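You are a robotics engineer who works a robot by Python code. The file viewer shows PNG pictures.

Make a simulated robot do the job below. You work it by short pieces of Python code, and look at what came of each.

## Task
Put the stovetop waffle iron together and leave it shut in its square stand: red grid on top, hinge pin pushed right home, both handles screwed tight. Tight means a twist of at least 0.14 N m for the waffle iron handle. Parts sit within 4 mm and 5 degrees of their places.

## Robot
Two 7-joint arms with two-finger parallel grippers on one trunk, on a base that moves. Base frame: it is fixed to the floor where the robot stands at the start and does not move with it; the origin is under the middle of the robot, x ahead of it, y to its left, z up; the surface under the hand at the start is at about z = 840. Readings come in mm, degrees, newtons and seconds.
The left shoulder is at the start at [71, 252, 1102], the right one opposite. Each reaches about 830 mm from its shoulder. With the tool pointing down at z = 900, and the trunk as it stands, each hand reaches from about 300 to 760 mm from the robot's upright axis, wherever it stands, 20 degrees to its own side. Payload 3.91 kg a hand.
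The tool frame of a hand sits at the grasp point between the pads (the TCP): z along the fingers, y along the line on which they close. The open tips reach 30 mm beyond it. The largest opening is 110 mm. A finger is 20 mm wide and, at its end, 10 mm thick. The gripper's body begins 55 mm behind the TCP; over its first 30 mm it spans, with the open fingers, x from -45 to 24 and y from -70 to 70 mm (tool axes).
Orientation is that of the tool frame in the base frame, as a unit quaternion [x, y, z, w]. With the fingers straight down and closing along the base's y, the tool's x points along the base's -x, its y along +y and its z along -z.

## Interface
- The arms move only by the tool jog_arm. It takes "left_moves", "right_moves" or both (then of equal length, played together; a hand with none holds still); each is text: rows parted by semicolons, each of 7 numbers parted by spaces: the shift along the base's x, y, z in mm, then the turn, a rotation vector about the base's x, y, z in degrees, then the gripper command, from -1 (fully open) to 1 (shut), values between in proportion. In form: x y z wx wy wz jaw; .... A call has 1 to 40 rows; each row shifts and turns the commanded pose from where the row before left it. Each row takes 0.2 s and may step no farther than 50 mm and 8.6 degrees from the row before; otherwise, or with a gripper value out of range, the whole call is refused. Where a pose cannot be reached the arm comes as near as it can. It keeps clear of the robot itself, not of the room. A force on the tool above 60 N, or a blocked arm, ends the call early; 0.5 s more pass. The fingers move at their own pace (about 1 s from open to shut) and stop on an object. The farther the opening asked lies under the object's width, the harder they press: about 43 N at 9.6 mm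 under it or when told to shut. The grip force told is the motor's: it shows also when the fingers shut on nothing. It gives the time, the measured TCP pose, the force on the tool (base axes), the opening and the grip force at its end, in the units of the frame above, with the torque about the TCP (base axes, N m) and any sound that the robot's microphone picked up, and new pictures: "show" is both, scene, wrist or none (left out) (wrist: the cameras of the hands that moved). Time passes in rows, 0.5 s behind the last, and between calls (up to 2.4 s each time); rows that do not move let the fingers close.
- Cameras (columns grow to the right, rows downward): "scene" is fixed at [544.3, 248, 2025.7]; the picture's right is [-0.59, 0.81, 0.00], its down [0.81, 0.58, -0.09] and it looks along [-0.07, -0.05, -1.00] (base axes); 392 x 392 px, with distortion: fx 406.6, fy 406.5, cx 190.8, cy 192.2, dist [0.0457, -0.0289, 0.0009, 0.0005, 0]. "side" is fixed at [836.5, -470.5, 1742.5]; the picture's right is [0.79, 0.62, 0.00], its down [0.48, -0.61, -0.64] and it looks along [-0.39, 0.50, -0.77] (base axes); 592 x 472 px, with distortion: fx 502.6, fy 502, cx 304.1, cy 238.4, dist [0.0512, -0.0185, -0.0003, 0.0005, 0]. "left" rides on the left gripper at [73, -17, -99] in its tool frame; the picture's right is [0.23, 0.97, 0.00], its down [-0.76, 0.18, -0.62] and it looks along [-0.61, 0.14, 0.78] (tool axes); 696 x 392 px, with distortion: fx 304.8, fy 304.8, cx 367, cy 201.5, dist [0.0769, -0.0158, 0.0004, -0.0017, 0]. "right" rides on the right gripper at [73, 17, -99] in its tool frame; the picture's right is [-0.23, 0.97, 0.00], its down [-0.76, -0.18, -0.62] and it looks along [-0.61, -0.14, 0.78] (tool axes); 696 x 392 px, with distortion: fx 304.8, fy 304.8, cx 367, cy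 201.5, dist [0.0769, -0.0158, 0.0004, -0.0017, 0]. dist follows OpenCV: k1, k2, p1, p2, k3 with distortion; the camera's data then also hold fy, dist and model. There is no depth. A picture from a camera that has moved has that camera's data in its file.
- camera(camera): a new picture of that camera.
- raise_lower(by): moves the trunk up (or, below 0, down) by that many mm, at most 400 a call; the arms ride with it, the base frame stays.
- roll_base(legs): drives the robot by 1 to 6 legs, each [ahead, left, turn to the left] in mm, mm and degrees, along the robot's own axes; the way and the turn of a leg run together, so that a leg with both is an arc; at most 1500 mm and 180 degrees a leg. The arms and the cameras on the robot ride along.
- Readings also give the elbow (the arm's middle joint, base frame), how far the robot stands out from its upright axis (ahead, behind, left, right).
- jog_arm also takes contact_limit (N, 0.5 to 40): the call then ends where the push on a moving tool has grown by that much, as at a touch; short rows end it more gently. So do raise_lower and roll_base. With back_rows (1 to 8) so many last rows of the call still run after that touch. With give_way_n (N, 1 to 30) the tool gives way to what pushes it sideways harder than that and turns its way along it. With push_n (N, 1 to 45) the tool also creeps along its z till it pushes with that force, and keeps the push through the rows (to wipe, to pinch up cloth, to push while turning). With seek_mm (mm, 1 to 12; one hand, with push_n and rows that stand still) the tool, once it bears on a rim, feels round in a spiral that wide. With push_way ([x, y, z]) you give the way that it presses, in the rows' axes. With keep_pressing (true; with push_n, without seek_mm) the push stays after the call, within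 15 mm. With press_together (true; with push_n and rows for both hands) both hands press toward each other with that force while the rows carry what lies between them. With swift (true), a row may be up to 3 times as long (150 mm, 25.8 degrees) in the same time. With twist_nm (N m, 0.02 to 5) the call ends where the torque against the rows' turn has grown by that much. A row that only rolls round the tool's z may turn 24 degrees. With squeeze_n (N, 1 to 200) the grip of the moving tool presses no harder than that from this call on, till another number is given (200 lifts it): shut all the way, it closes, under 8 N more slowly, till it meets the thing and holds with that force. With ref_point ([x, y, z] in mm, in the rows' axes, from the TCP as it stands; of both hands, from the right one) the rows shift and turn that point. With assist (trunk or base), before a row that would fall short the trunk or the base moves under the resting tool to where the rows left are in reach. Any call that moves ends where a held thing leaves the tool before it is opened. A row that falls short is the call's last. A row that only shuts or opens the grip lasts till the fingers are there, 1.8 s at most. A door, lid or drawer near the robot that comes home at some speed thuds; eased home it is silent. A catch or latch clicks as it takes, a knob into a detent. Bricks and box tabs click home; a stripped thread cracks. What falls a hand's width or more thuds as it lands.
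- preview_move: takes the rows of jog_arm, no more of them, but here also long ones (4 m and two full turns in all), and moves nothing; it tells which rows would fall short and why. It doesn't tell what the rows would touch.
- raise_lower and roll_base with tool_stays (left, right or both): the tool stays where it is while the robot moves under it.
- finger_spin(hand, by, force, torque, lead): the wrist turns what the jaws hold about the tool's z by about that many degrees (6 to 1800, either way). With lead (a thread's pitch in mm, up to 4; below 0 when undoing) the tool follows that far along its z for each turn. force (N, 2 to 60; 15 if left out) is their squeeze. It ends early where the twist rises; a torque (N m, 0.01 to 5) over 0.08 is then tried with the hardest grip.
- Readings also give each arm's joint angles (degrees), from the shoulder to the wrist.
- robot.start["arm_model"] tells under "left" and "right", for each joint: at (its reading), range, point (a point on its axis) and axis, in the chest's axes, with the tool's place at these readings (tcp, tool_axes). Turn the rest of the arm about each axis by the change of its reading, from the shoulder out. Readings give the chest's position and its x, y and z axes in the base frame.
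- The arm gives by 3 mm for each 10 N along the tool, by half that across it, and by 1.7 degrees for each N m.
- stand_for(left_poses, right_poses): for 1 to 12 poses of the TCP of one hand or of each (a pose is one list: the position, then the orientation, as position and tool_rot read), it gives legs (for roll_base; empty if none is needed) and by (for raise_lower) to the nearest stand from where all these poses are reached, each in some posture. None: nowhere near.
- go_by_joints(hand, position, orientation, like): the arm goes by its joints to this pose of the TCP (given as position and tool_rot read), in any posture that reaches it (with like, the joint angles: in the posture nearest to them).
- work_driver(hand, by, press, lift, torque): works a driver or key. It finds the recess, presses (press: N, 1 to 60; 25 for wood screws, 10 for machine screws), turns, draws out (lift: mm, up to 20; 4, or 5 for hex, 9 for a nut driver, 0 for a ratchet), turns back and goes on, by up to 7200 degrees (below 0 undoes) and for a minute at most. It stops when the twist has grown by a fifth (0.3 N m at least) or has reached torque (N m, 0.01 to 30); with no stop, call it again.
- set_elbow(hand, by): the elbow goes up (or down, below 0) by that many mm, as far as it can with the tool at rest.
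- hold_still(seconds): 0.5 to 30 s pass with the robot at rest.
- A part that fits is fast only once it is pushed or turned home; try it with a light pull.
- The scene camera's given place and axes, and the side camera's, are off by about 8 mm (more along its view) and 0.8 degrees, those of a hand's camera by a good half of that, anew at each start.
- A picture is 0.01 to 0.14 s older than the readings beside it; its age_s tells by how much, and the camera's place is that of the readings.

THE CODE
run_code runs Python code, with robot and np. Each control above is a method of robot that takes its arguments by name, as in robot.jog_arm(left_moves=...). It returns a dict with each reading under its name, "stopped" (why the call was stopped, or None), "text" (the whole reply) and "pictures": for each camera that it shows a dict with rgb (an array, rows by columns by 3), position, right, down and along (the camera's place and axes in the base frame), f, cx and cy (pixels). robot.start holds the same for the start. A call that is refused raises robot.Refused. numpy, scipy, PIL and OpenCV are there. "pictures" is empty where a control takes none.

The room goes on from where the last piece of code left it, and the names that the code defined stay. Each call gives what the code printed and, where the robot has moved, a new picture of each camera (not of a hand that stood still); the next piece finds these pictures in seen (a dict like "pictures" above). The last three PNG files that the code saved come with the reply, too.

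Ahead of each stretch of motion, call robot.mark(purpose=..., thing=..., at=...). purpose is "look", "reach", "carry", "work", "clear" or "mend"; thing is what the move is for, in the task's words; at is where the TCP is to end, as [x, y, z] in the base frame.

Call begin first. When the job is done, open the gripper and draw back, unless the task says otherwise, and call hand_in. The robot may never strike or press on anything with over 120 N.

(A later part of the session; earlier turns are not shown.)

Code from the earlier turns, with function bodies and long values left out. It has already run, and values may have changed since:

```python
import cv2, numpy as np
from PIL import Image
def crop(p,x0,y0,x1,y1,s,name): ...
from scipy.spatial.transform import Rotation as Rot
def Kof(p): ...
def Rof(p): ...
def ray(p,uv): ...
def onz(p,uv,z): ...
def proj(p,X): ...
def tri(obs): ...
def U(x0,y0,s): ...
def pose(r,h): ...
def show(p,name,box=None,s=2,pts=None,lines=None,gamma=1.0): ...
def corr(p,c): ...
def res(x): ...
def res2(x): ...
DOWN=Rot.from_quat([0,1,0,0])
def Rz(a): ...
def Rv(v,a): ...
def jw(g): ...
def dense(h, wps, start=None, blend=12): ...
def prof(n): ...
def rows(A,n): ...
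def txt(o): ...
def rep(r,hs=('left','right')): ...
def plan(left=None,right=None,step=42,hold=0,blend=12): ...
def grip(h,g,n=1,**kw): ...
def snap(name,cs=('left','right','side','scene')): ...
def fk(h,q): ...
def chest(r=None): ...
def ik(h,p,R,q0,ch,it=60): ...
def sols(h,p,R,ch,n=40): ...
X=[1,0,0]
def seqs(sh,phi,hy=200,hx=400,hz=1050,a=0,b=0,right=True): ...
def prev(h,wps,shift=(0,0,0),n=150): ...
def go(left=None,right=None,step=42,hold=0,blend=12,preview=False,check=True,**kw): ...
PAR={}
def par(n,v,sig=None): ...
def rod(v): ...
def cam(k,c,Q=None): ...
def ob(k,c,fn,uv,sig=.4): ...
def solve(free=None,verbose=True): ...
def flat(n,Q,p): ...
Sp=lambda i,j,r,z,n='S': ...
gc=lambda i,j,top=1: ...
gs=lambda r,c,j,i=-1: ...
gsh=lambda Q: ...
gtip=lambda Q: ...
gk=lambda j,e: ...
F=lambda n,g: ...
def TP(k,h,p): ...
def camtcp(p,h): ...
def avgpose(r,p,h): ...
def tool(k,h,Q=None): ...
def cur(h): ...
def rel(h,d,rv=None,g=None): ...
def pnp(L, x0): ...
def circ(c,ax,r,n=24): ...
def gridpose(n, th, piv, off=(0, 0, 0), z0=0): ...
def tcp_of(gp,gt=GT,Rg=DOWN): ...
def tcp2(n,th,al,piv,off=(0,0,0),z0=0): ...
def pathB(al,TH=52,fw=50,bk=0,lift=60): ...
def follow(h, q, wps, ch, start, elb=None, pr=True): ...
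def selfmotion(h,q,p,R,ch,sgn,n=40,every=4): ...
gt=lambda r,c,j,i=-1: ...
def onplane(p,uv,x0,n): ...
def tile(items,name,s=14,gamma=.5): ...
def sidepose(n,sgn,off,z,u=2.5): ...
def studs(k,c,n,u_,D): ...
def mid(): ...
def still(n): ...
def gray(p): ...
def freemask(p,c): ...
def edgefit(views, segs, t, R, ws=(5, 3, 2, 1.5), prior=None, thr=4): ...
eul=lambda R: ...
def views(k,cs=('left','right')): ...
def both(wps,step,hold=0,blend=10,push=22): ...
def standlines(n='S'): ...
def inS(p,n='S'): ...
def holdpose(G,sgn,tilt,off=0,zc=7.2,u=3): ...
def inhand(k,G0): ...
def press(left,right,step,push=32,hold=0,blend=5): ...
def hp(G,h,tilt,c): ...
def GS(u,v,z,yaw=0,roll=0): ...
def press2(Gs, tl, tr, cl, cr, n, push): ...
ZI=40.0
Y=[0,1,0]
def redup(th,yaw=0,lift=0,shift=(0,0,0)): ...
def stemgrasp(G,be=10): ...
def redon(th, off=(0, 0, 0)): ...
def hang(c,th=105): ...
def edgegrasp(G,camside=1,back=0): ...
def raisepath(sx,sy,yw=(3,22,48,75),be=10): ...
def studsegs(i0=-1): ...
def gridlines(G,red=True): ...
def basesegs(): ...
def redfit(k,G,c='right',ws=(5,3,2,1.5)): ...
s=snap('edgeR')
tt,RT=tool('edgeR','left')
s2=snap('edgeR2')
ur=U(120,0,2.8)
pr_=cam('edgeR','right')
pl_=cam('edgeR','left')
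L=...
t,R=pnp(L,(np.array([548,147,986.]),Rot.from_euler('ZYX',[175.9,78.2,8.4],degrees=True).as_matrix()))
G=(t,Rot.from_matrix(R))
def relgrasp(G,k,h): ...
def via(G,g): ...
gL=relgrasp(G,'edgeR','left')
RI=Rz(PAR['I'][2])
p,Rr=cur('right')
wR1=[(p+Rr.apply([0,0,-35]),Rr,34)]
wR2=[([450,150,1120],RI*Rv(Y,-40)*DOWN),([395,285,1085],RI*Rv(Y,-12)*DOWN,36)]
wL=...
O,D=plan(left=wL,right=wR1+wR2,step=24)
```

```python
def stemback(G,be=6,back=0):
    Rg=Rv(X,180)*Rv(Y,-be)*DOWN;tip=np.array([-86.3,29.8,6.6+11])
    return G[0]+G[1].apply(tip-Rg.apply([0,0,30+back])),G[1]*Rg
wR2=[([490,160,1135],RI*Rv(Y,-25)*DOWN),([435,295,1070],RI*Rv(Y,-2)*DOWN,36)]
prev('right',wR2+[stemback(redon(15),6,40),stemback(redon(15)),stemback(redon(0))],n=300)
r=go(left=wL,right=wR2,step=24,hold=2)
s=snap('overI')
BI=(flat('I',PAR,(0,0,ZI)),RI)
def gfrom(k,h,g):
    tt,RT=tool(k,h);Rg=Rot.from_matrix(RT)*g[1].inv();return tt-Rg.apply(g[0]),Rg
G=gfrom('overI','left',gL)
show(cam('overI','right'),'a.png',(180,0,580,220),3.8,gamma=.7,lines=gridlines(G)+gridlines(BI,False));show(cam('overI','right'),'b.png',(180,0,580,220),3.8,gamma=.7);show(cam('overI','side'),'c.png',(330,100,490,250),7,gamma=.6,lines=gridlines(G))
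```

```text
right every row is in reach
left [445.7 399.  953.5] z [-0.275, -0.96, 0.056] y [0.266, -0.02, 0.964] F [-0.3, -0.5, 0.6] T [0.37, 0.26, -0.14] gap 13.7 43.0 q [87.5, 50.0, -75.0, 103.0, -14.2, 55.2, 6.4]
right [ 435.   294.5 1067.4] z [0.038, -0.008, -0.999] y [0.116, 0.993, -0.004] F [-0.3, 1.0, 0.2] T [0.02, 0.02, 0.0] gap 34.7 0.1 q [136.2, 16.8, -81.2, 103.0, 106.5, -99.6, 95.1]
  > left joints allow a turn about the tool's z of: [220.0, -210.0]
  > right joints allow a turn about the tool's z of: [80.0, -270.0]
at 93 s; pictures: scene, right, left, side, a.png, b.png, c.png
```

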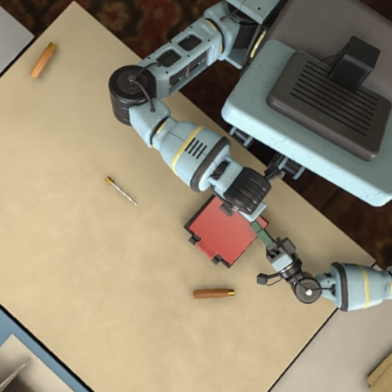

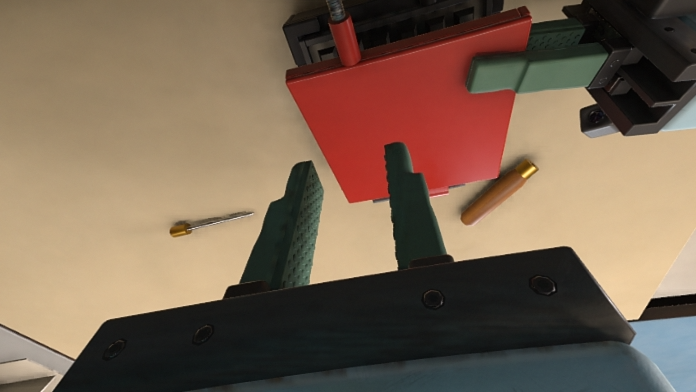

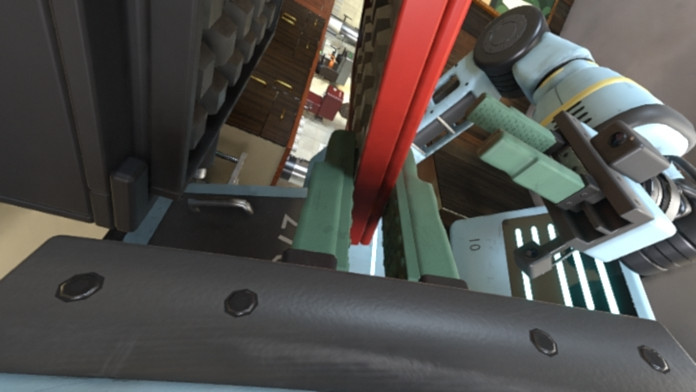

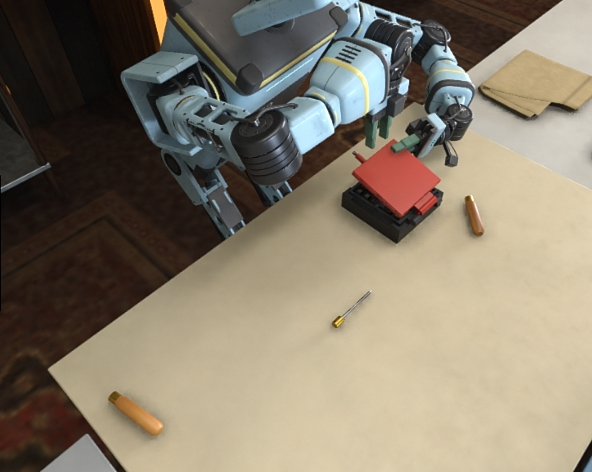

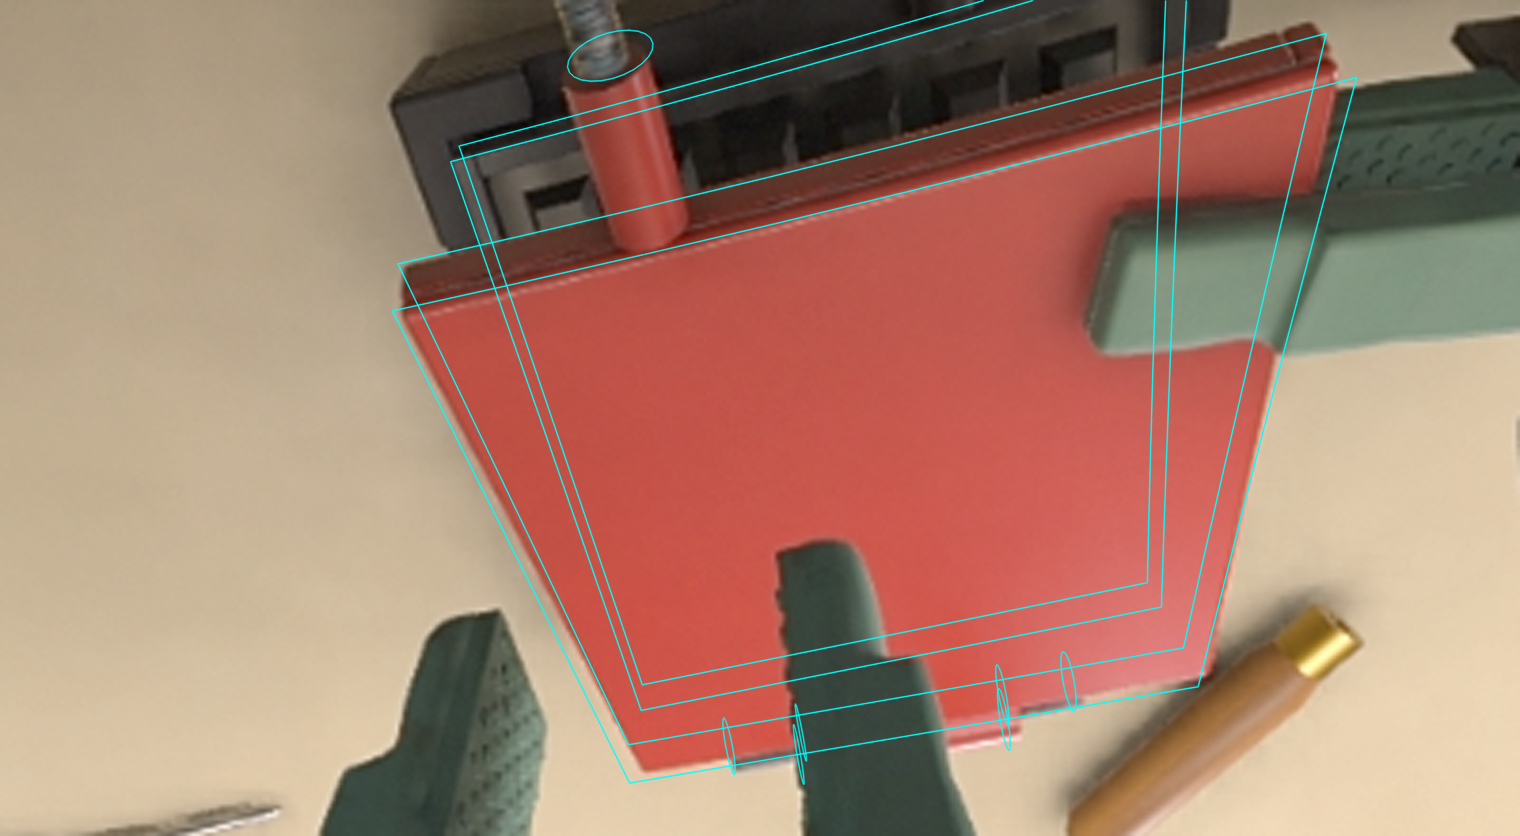

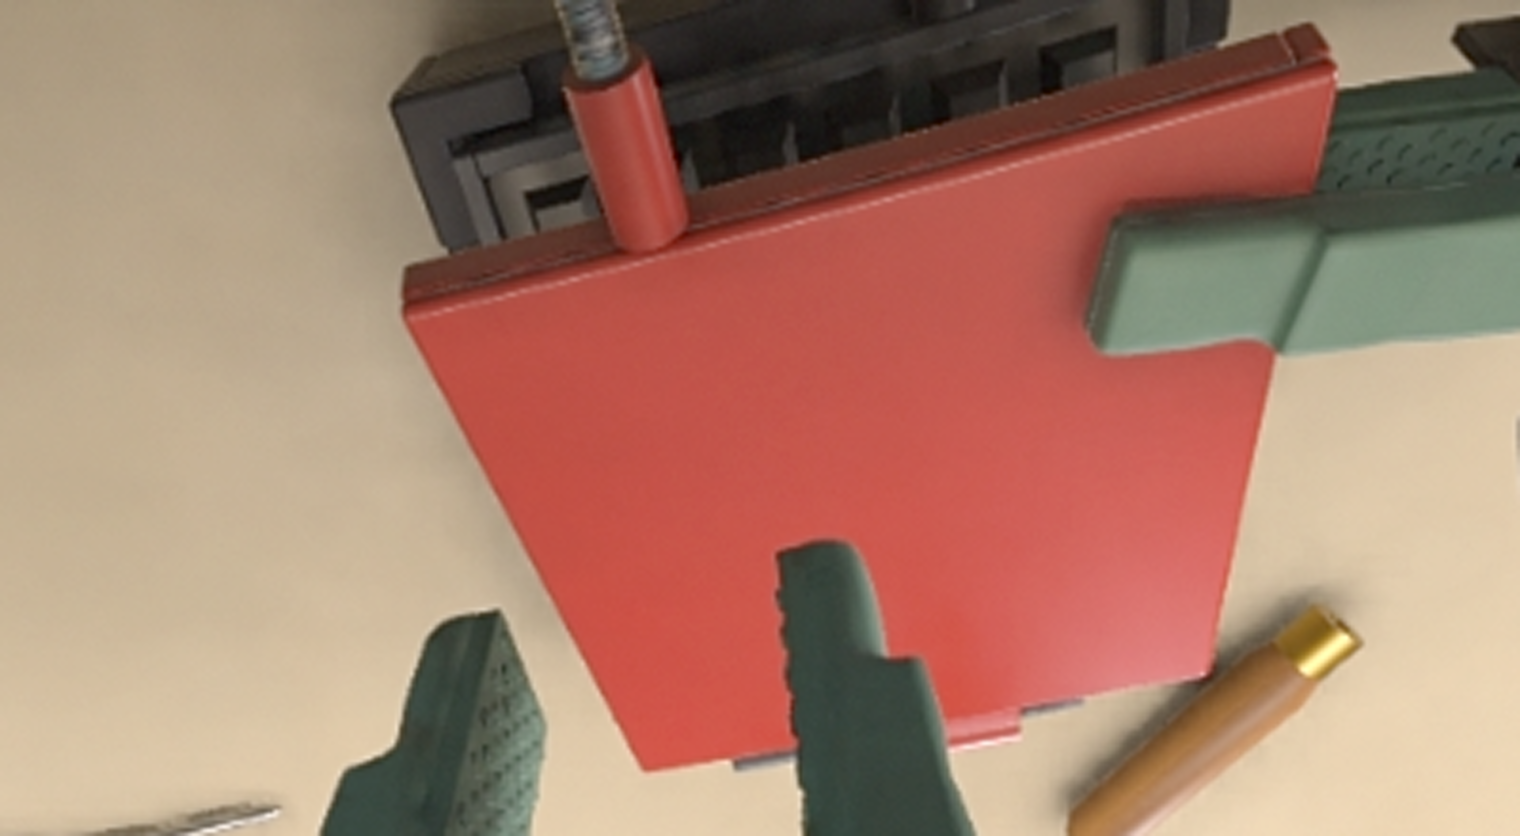

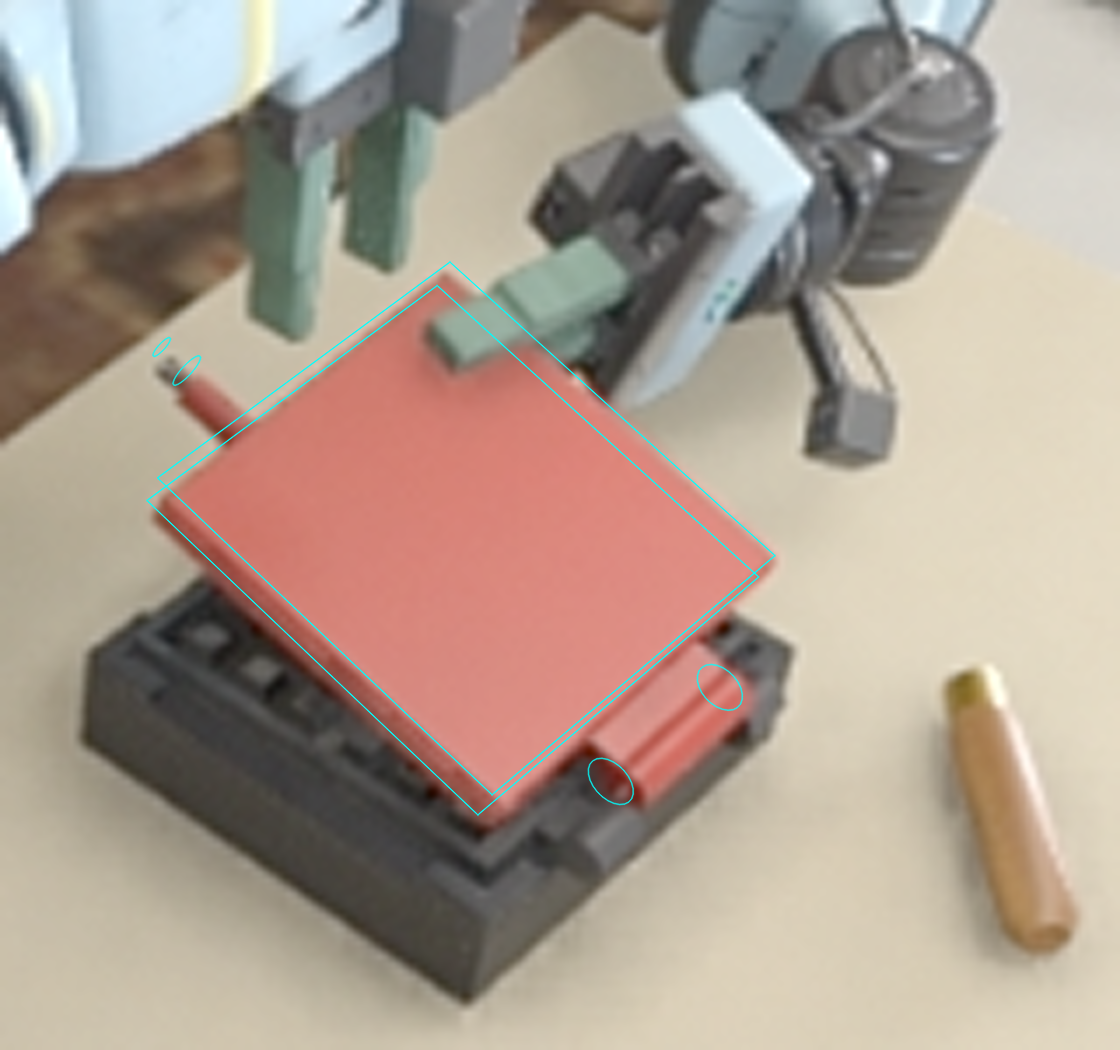

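```python
ur=U(180,0,3.8);us=U(330,100,7);pr_=cam('overI','right');ps_=cam('overI','side');pl_=cam('overI','left')
off=np.mean([proj(ps_,q)[0]-us(*uv) for q,uv in [(Sp(1,-1,0,None)(PAR),(470,1004)),(Sp(-1,-1,0,None)(PAR),(81,741)),(flat('I',PAR,(74.3,-74.3,ZI+12.7)),(487,866))]],0);print('side offset',off)
bk=lambda i,j:(i*73.7,j*73.7,.3)
L=[(pr_,gc(-1,1)(PAR),ur(405,267)),(pr_,gc(-1,-1)(PAR),ur(1311,21)),(pr_,bk(-1,1),ur(404,316)),(pr_,bk(-1,-1),ur(1339,68)),(pr_,bk(1,1),ur(643,772)),(pr_,bk(1,-1),ur(1213,675)),(pr_,gsh(PAR),ur(606,68))]
Ls=[(ps_,bk(*ij),us(*uv)+off) for ij,uv in [((-1,1),(155,495)),((1,1),(503,803)),((1,-1),(778,564)),((-1,-1),(446,270))]]
def rinfo(G):
    M=(RI.inv()*G[1]*Rv(X,180)).as_euler('ZYX',degrees=True);f=lambda q:inS(G[0]+G[1].apply(q),'I')-[0,0,ZI]
    print(' yaw,pitch,roll',M,'far rim mid',f([74,0,12.8]),'ends z',f([74,74,12.8])[2].round(1),f([74,-74,12.8])[2].round(1),'barrel',f([93.7,0,13]))
for LL in (L,L+Ls):
    t,R=pnp(LL,(G[0],G[1].as_matrix()));G1=(t,Rot.from_matrix(R));rinfo(G1)
    g_=relgrasp(G1,'overI','left');print(' L tip',g_[0]+g_[1].apply([0,0,30]),np.round(g_[1].as_matrix().T,3).tolist())
show(pl_,'a.png',(250,0,550,280),4,gamma=.7,lines=gridlines(G1)[:2]);show(pr_,'b.png',(340,160,520,220),8,gamma=.7,lines=gridlines(G1));show(cam('overI','scene'),'c.png',(175,185,275,275),10,gamma=.6,lines=gridlines(G1))
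```

```text
side offset [-0.12 -0.01]
rms 0.79
 yaw,pitch,roll [ 1.3  15.69  2.07] far rim mid [70.84  2.42 31.84] ends z 29.3 34.4 barrel [89.74  2.85 26.32]
 L tip [-51.93 -39.72   4.18] [[0.981, 0.195, -0.012], [-0.004, -0.041, -0.999], [-0.195, 0.98, -0.039]]
rms 0.78
 yaw,pitch,roll [ 1.18 15.78  1.89] far rim mid [70.79  2.18 31.56] ends z 29.2 33.9 barrel [89.69  2.58 26.01]
 L tip [-52.05 -39.68   3.99] [[0.981, 0.193, -0.013], [-0.006, -0.038, -0.999], [-0.193, 0.98, -0.036]]
at 93 s; pictures: a.png, b.png, c.png
```

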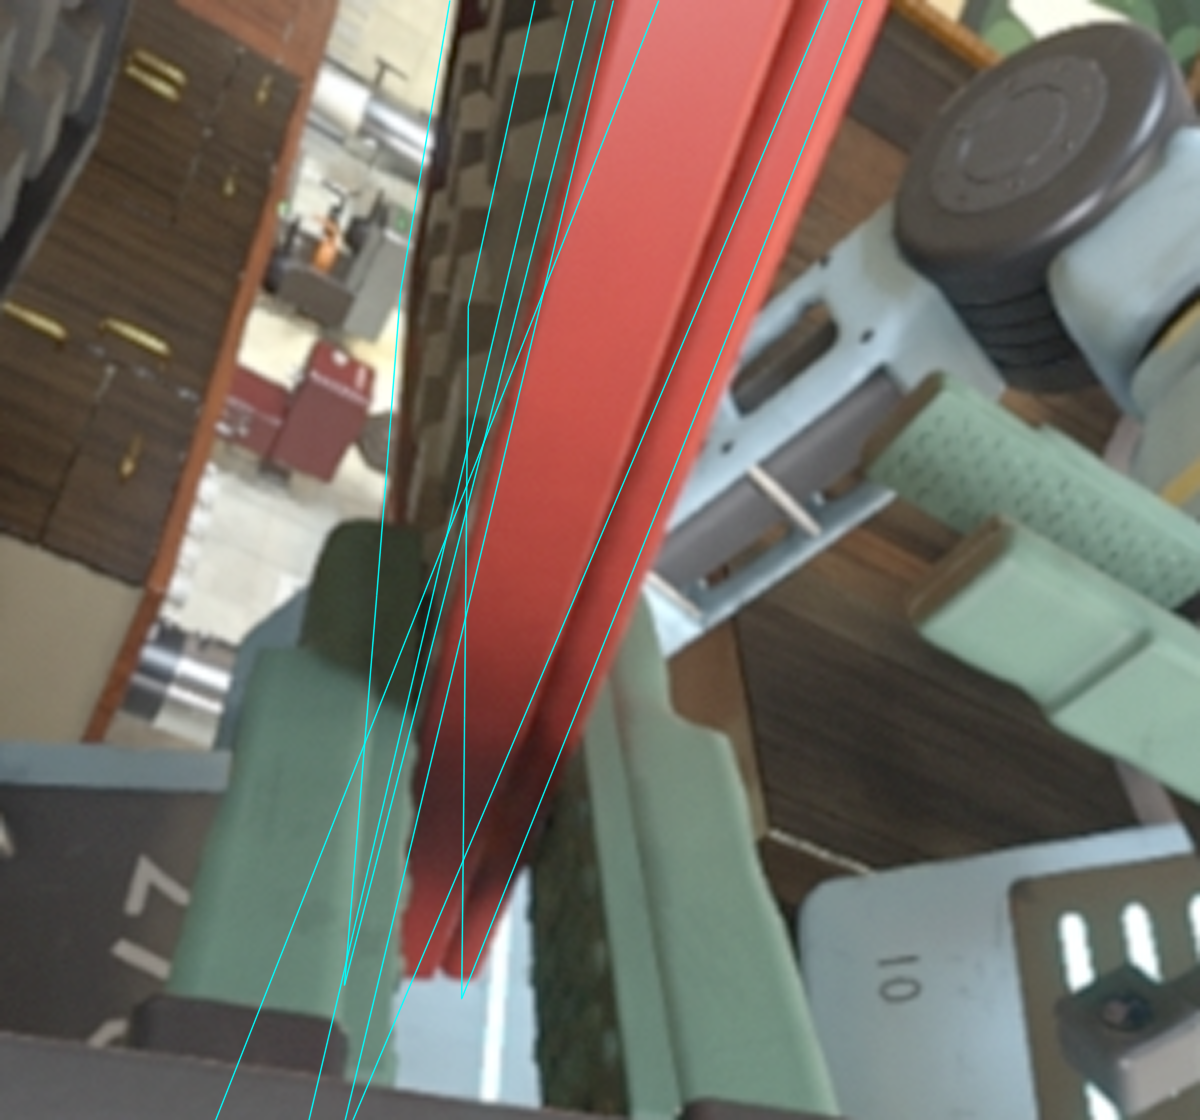

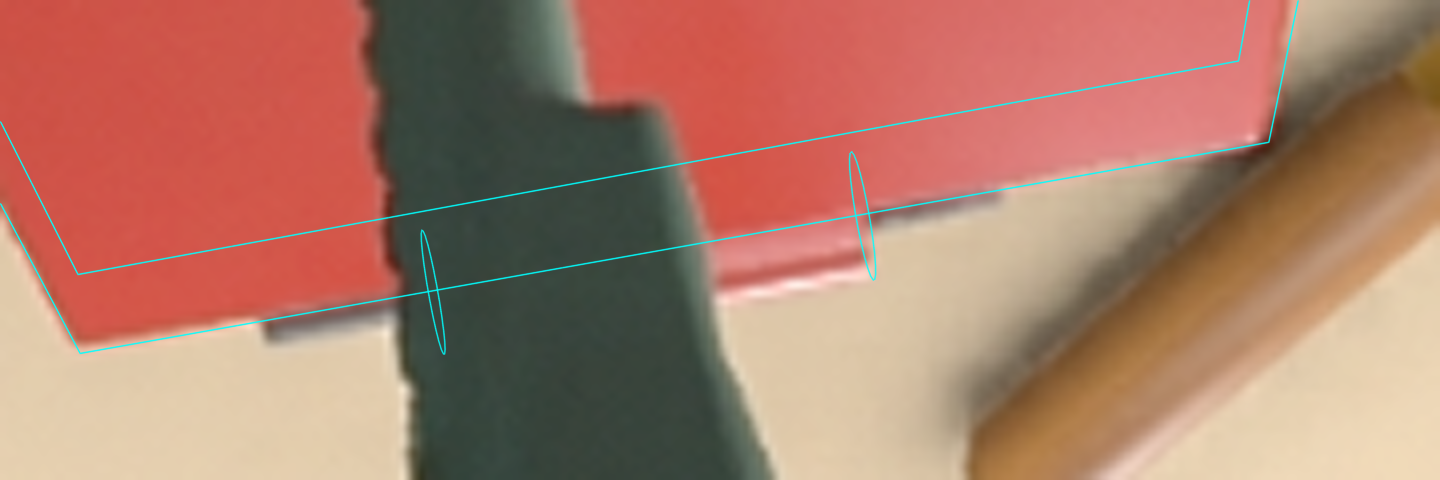

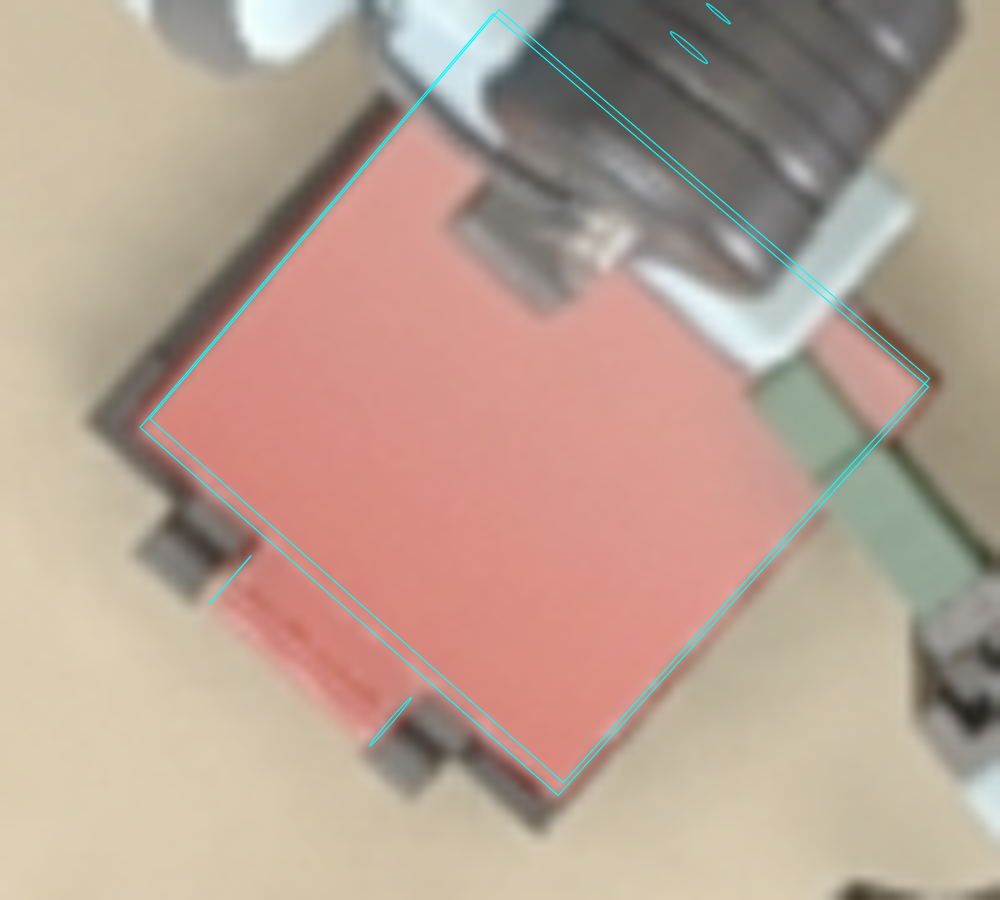

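```python
G1=(G1[0]+[0,0,1.5],G1[1]);gL=relgrasp(G1,'overI','left')
w1=via(redon(15,(-1.5,.6,12)),gL);w2=via(redon(14,(-1,.6,3)),gL);w3=via(redon(14,(-1,.6,.2)),gL);print(w1[0],w3[0])
r=go(left=[w1,w2,w3],right=[([420,292,1035],RI*Rv(Y,-3)*DOWN,36)],step=7,blend=2,hold=3);
s=snap('onI');G=gfrom('onI','left',gL);rinfo(G)
show(cam('onI','right'),'a.png',(180,0,620,260),3.4,gamma=.7,lines=gridlines(G)+gridlines(BI,False));show(cam('onI','right'),'b.png',(180,0,620,260),3.4,gamma=.6);show(cam('onI','side'),'c.png',(330,130,470,250),8,gamma=.6)
```

```text
[449.24 399.96 941.19] [449.11 399.97 927.39]
left [449.7 401.8 930.8] z [-0.281, -0.956, 0.08] y [0.235, 0.012, 0.972] F [0.8, -0.3, 0.2] T [0.38, 0.21, 0.04] gap 13.7 43.1 q [85.6, 48.4, -75.9, 99.3, -13.2, 57.6, 0.1]
right [ 422.   290.4 1035.3] z [0.048, -0.005, -0.999] y [0.114, 0.993, 0.001] F [-0.3, -0.4, -0.3] T [-0.01, -0.02, 0.02] gap 34.7 0.1 q [133.5, 18.2, -82.7, 108.9, 103.7, -96.8, 98.6]
  > left joints allow a turn about the tool's z of: [210.0, -210.0]
  > right joints allow a turn about the tool's z of: [90.0, -270.0]
 yaw,pitch,roll [ 0.64 13.69  0.2 ] far rim mid [74.9   3.46 16.36] ends z 16.1 16.6 barrel [93.99  3.67 11.5 ]
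at 96 s; pictures: scene, right, left, side, a.png, b.png, c.png
```

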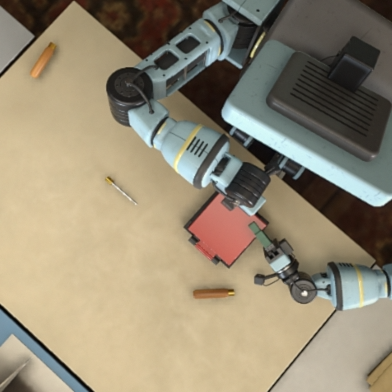

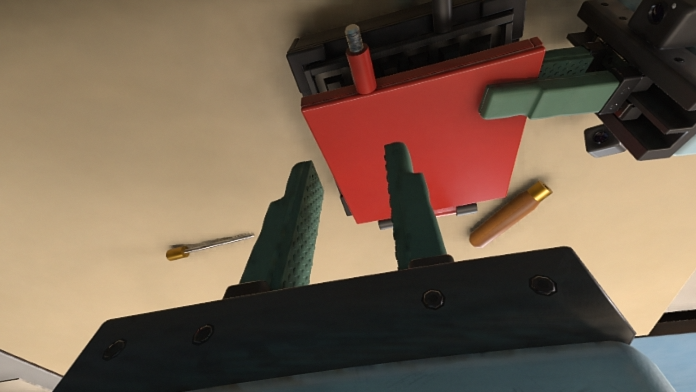

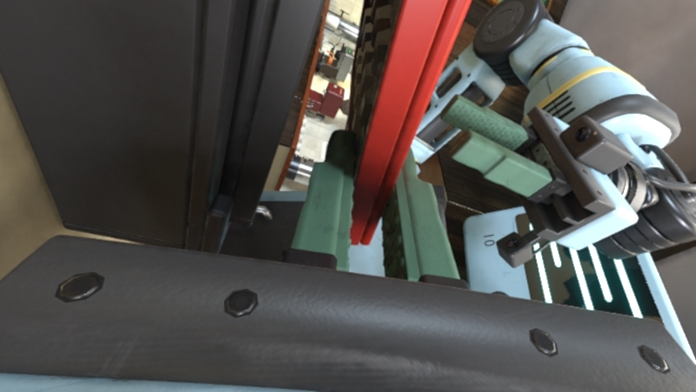

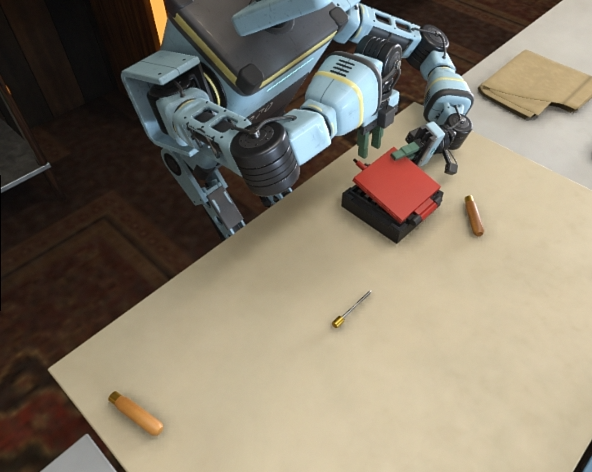

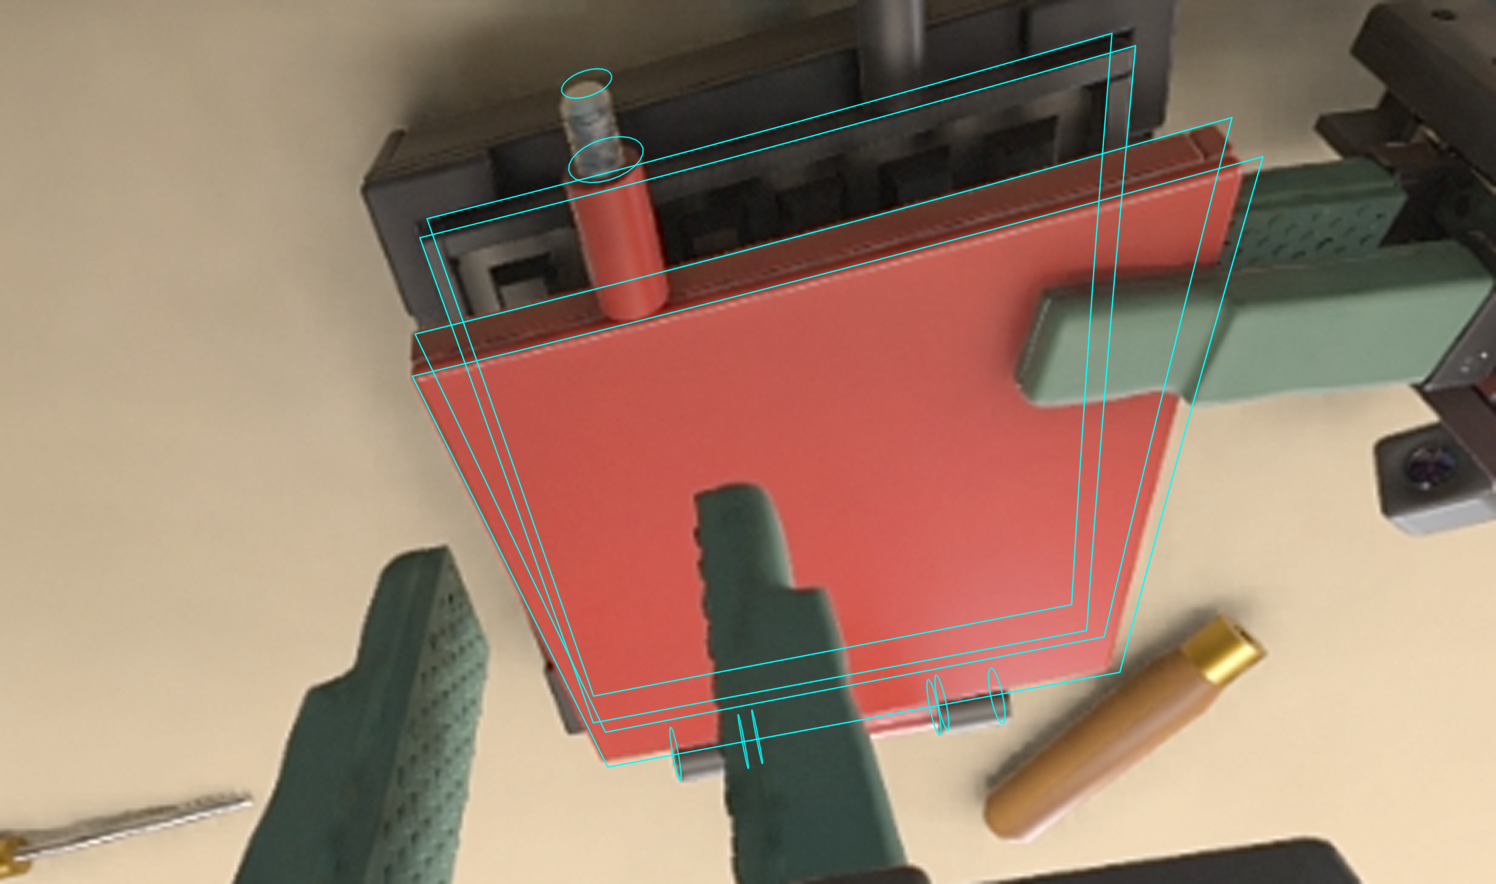

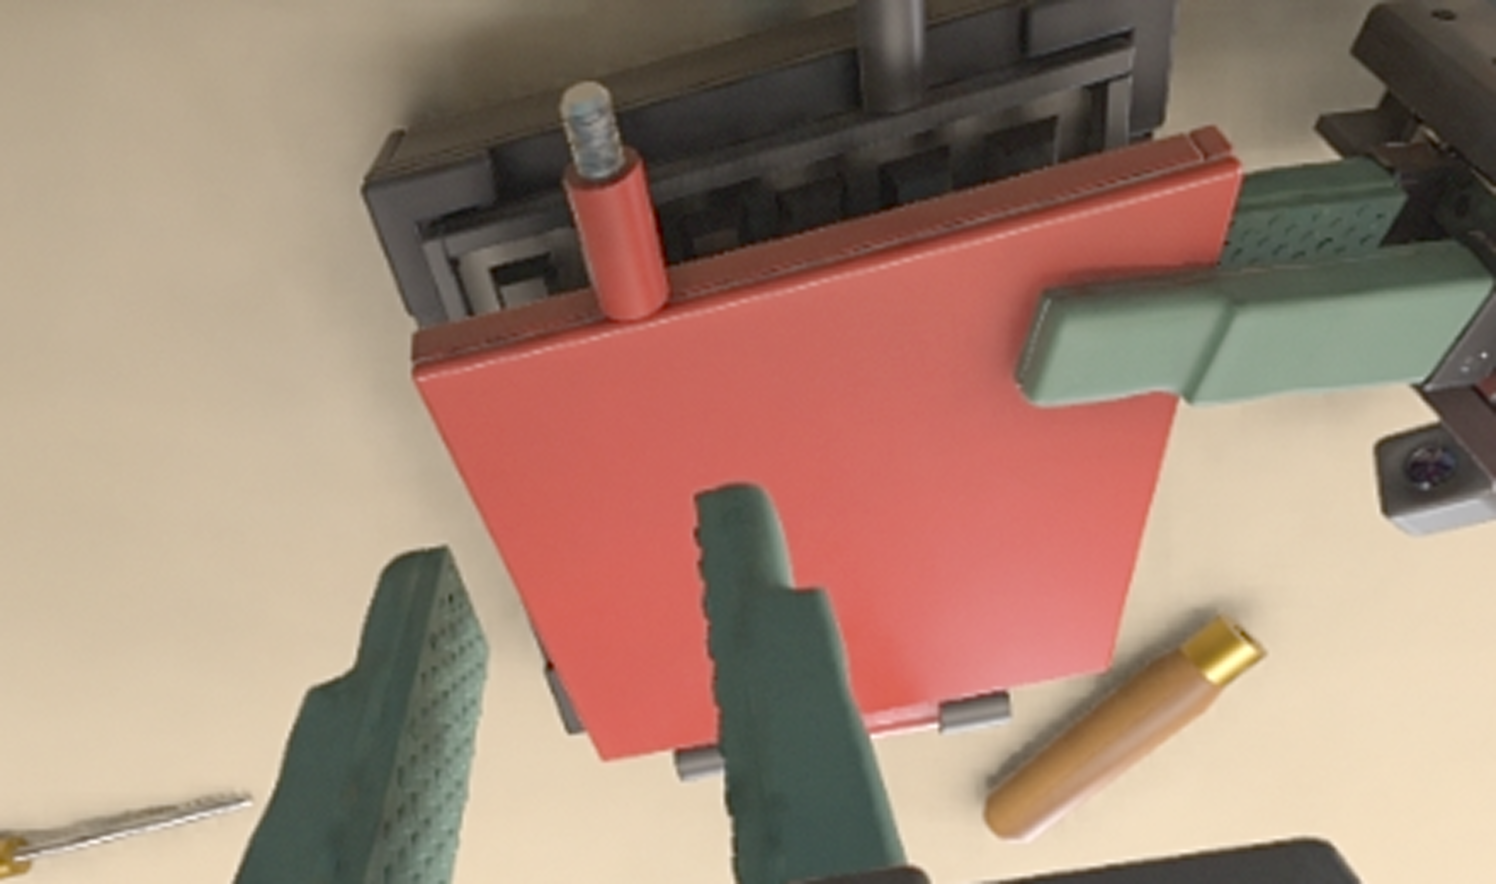

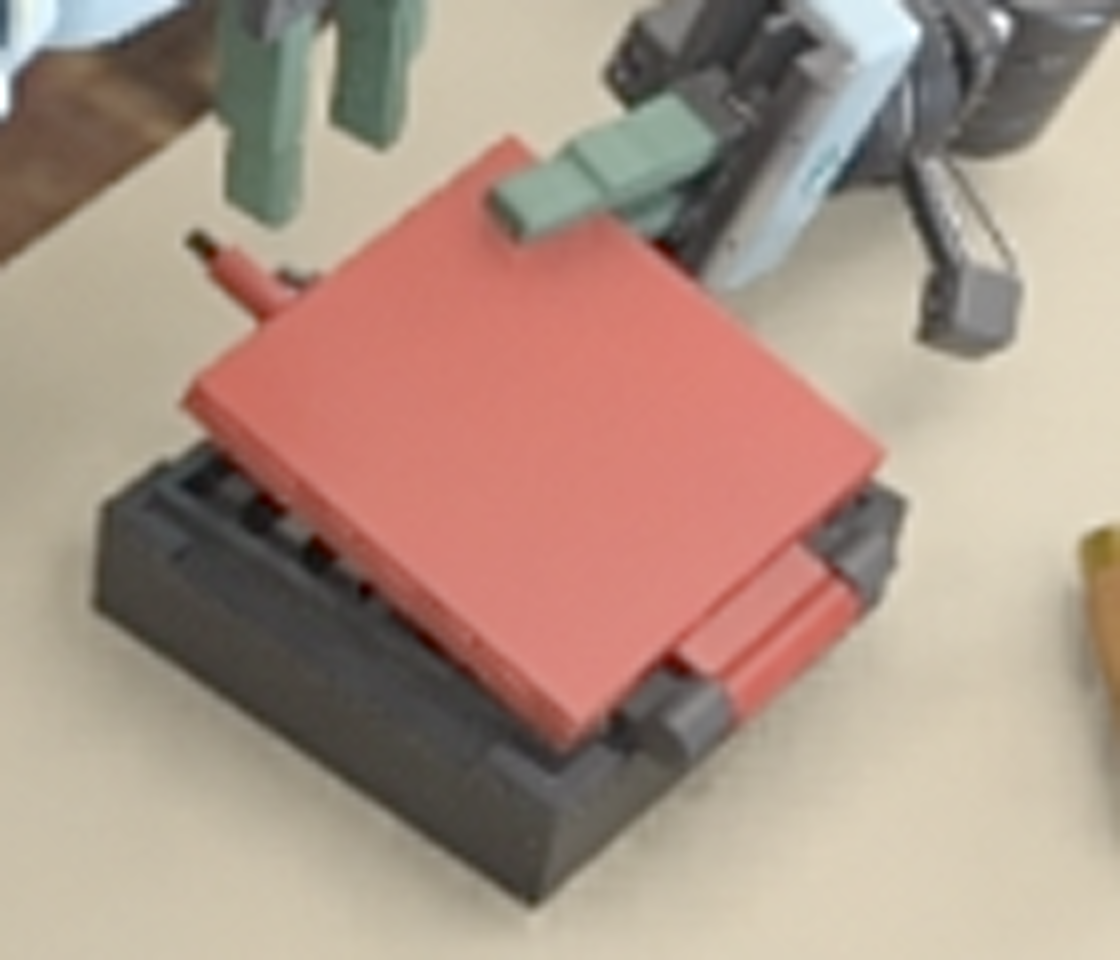

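```python
ur=U(180,0,3.4);us=U(330,130,8);pr_=cam('onI','right');ps_=cam('onI','side')
bk=lambda i,j:(i*73.6,j*73.6,.2);rm=lambda i,j:(i*74.2,j*74.2,13.2)
L=[(pr_,rm(-1,1),ur(413,335)),(pr_,rm(-1,-1),ur(1216,123)),(pr_,bk(-1,1),ur(413,378)),(pr_,bk(-1,-1),ur(1244,163)),(pr_,bk(1,1),ur(602,761)),(pr_,bk(1,-1),ur(1111,666)),(pr_,gsh(PAR),ur(602,168))]
Ls=[(ps_,bk(*ij),us(*uv)) for ij,uv in [((-1,1),(192,379)),((1,1),(579,726)),((1,-1),(890,454)),((-1,-1),(512,132))]]
for LL in (L,L+Ls):
    t,R=pnp(LL,(G[0],G[1].as_matrix()));G1=(t,Rot.from_matrix(R));rinfo(G1)
Lb=[(pr_,gc(-1,-1)(PAR),ur(423,235)),(pr_,gc(-1,1)(PAR),ur(1134,43)),(pr_,(93.7+6.6,-52,13+5.6),ur(681,781)),(pr_,(93.7+6.6,48.8,13+5.6),ur(1012,718)),(pr_,(93.7+6.6,29.9,13+5.6),ur(943,733))]
print([np.round(proj(p_,BI[0]+RI.apply(m_))[0]-uv,1) for p_,m_,uv in Lb])
print(inS(G1[0]+G1[1].apply([-87,29.8,6.6]),'I'))
```

```text
rms 0.65
 yaw,pitch,roll [ 0.58 14.13 -0.02] far rim mid [75.51  2.24 13.76] ends z 13.8 13.7 barrel [94.57  2.44  8.76]
rms 0.59
 yaw,pitch,roll [ 0.57 14.18 -0.  ] far rim mid [75.54  2.22 13.57] ends z 13.6 13.6 barrel [94.59  2.41  8.55]
[array([-1.1,  0.6]), array([0.3, 0.6]), array([-0.3, -0.4]), array([-3.1,  1.5]), array([-1.3,  0.3])]
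[-78.74 -29.11  99.01]
at 96 s; pictures: none, as the robot has not moved
```

```python
w=stemback(G1);robot.mark(purpose='reach',thing='red grid',at=list(w[0]))
r=go(right=[stemback(G1,6,32)+(34,),w+(28,)],step=20,blend=5)
r=grip('right',0);rep(r,['left'])
s=snap('stem2');gR=relgrasp(G1,'stem2','right');print(gR[0]+gR[1].apply([0,0,30]))
assert r['right_finger_gap']>10
robot.mark(purpose='clear',thing='red grid',at=[468,462,935])
r=grip('left',21);rep(r,['right'])
p,Rl=cur('left')
r=go(left=[(p+Rl.apply([0,0,-45]),Rl),(p+Rl.apply([0,0,-62])+[0,0,10],Rl)],step=20,blend=4);rep(r,['right'])
s=snap('stem3');show(cam('stem3','right'),'a.png',(180,0,660,280),3.1,gamma=.6,lines=gridlines(G1));show(cam('stem3','side'),'c.png',(330,130,470,250),8,gamma=.6)
```

```text
right [403.7 305.5 957.4] z [-0.141, 0.015, -0.99] y [0.1, 0.995, 0.001] F [-0.9, -0.8, 0.2] T [0.0, -0.02, 0.01] gap 28.5 0.0 q [124.6, 16.8, -87.2, 107.9, 103.8, -91.5, 97.2]
  > right joints allow a turn about the tool's z of: [110.0, -270.0]
right [404.1 305.4 957.2] z [-0.141, 0.015, -0.99] y [0.1, 0.995, 0.001] F [0.7, -0.1, -0.1] T [0.0, -0.01, -0.04] gap 12.5 42.8 q [124.6, 16.8, -87.2, 107.8, 103.8, -91.5, 97.2]
left [449.8 401.8 930.8] z [-0.279, -0.957, 0.078] y [0.236, 0.011, 0.972] F [0.0, -0.4, 0.6] T [0.37, 0.17, 0.04] gap 13.7 42.8 q [85.7, 48.5, -75.9, 99.5, -13.2, 57.5, 0.2]
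[-86.17  29.34  16.58]
left [450.3 400.  928.6] z [-0.28, -0.956, 0.089] y [0.225, 0.025, 0.974] F [-0.2, -0.9, 0.0] T [-0.01, 0.04, -0.03] gap 20.7 0.0 q [85.1, 48.2, -75.5, 99.2, -12.9, 57.9, -0.9]
right [404.4 304.1 957.2] z [-0.139, 0.013, -0.99] y [0.1, 0.995, -0.001] F [0.7, -0.1, -0.7] T [-0.1, -0.08, -0.06] gap 12.5 42.9 q [124.6, 16.8, -87.3, 107.9, 103.7, -91.5, 97.3]
left [467.4 461.5 933.4] z [-0.279, -0.956, 0.089] y [0.227, 0.025, 0.974] F [0.2, 0.1, -0.3] T [0.0, 0.0, -0.01] gap 20.7 0.0 q [85.2, 52.7, -73.2, 94.0, -11.5, 67.7, -0.8]
  > left joints allow a turn about the tool's z of: [210.0, -210.0]
right [404.4 304.2 957.3] z [-0.141, 0.015, -0.99] y [0.1, 0.995, 0.001] F [0.3, 0.6, 0.7] T [-0.07, -0.07, -0.04] gap 12.5 43.0 q [124.6, 16.8, -87.3, 107.9, 103.7, -91.5, 97.3]
at 101 s; pictures: scene, right, left, side, a.png, c.png
```

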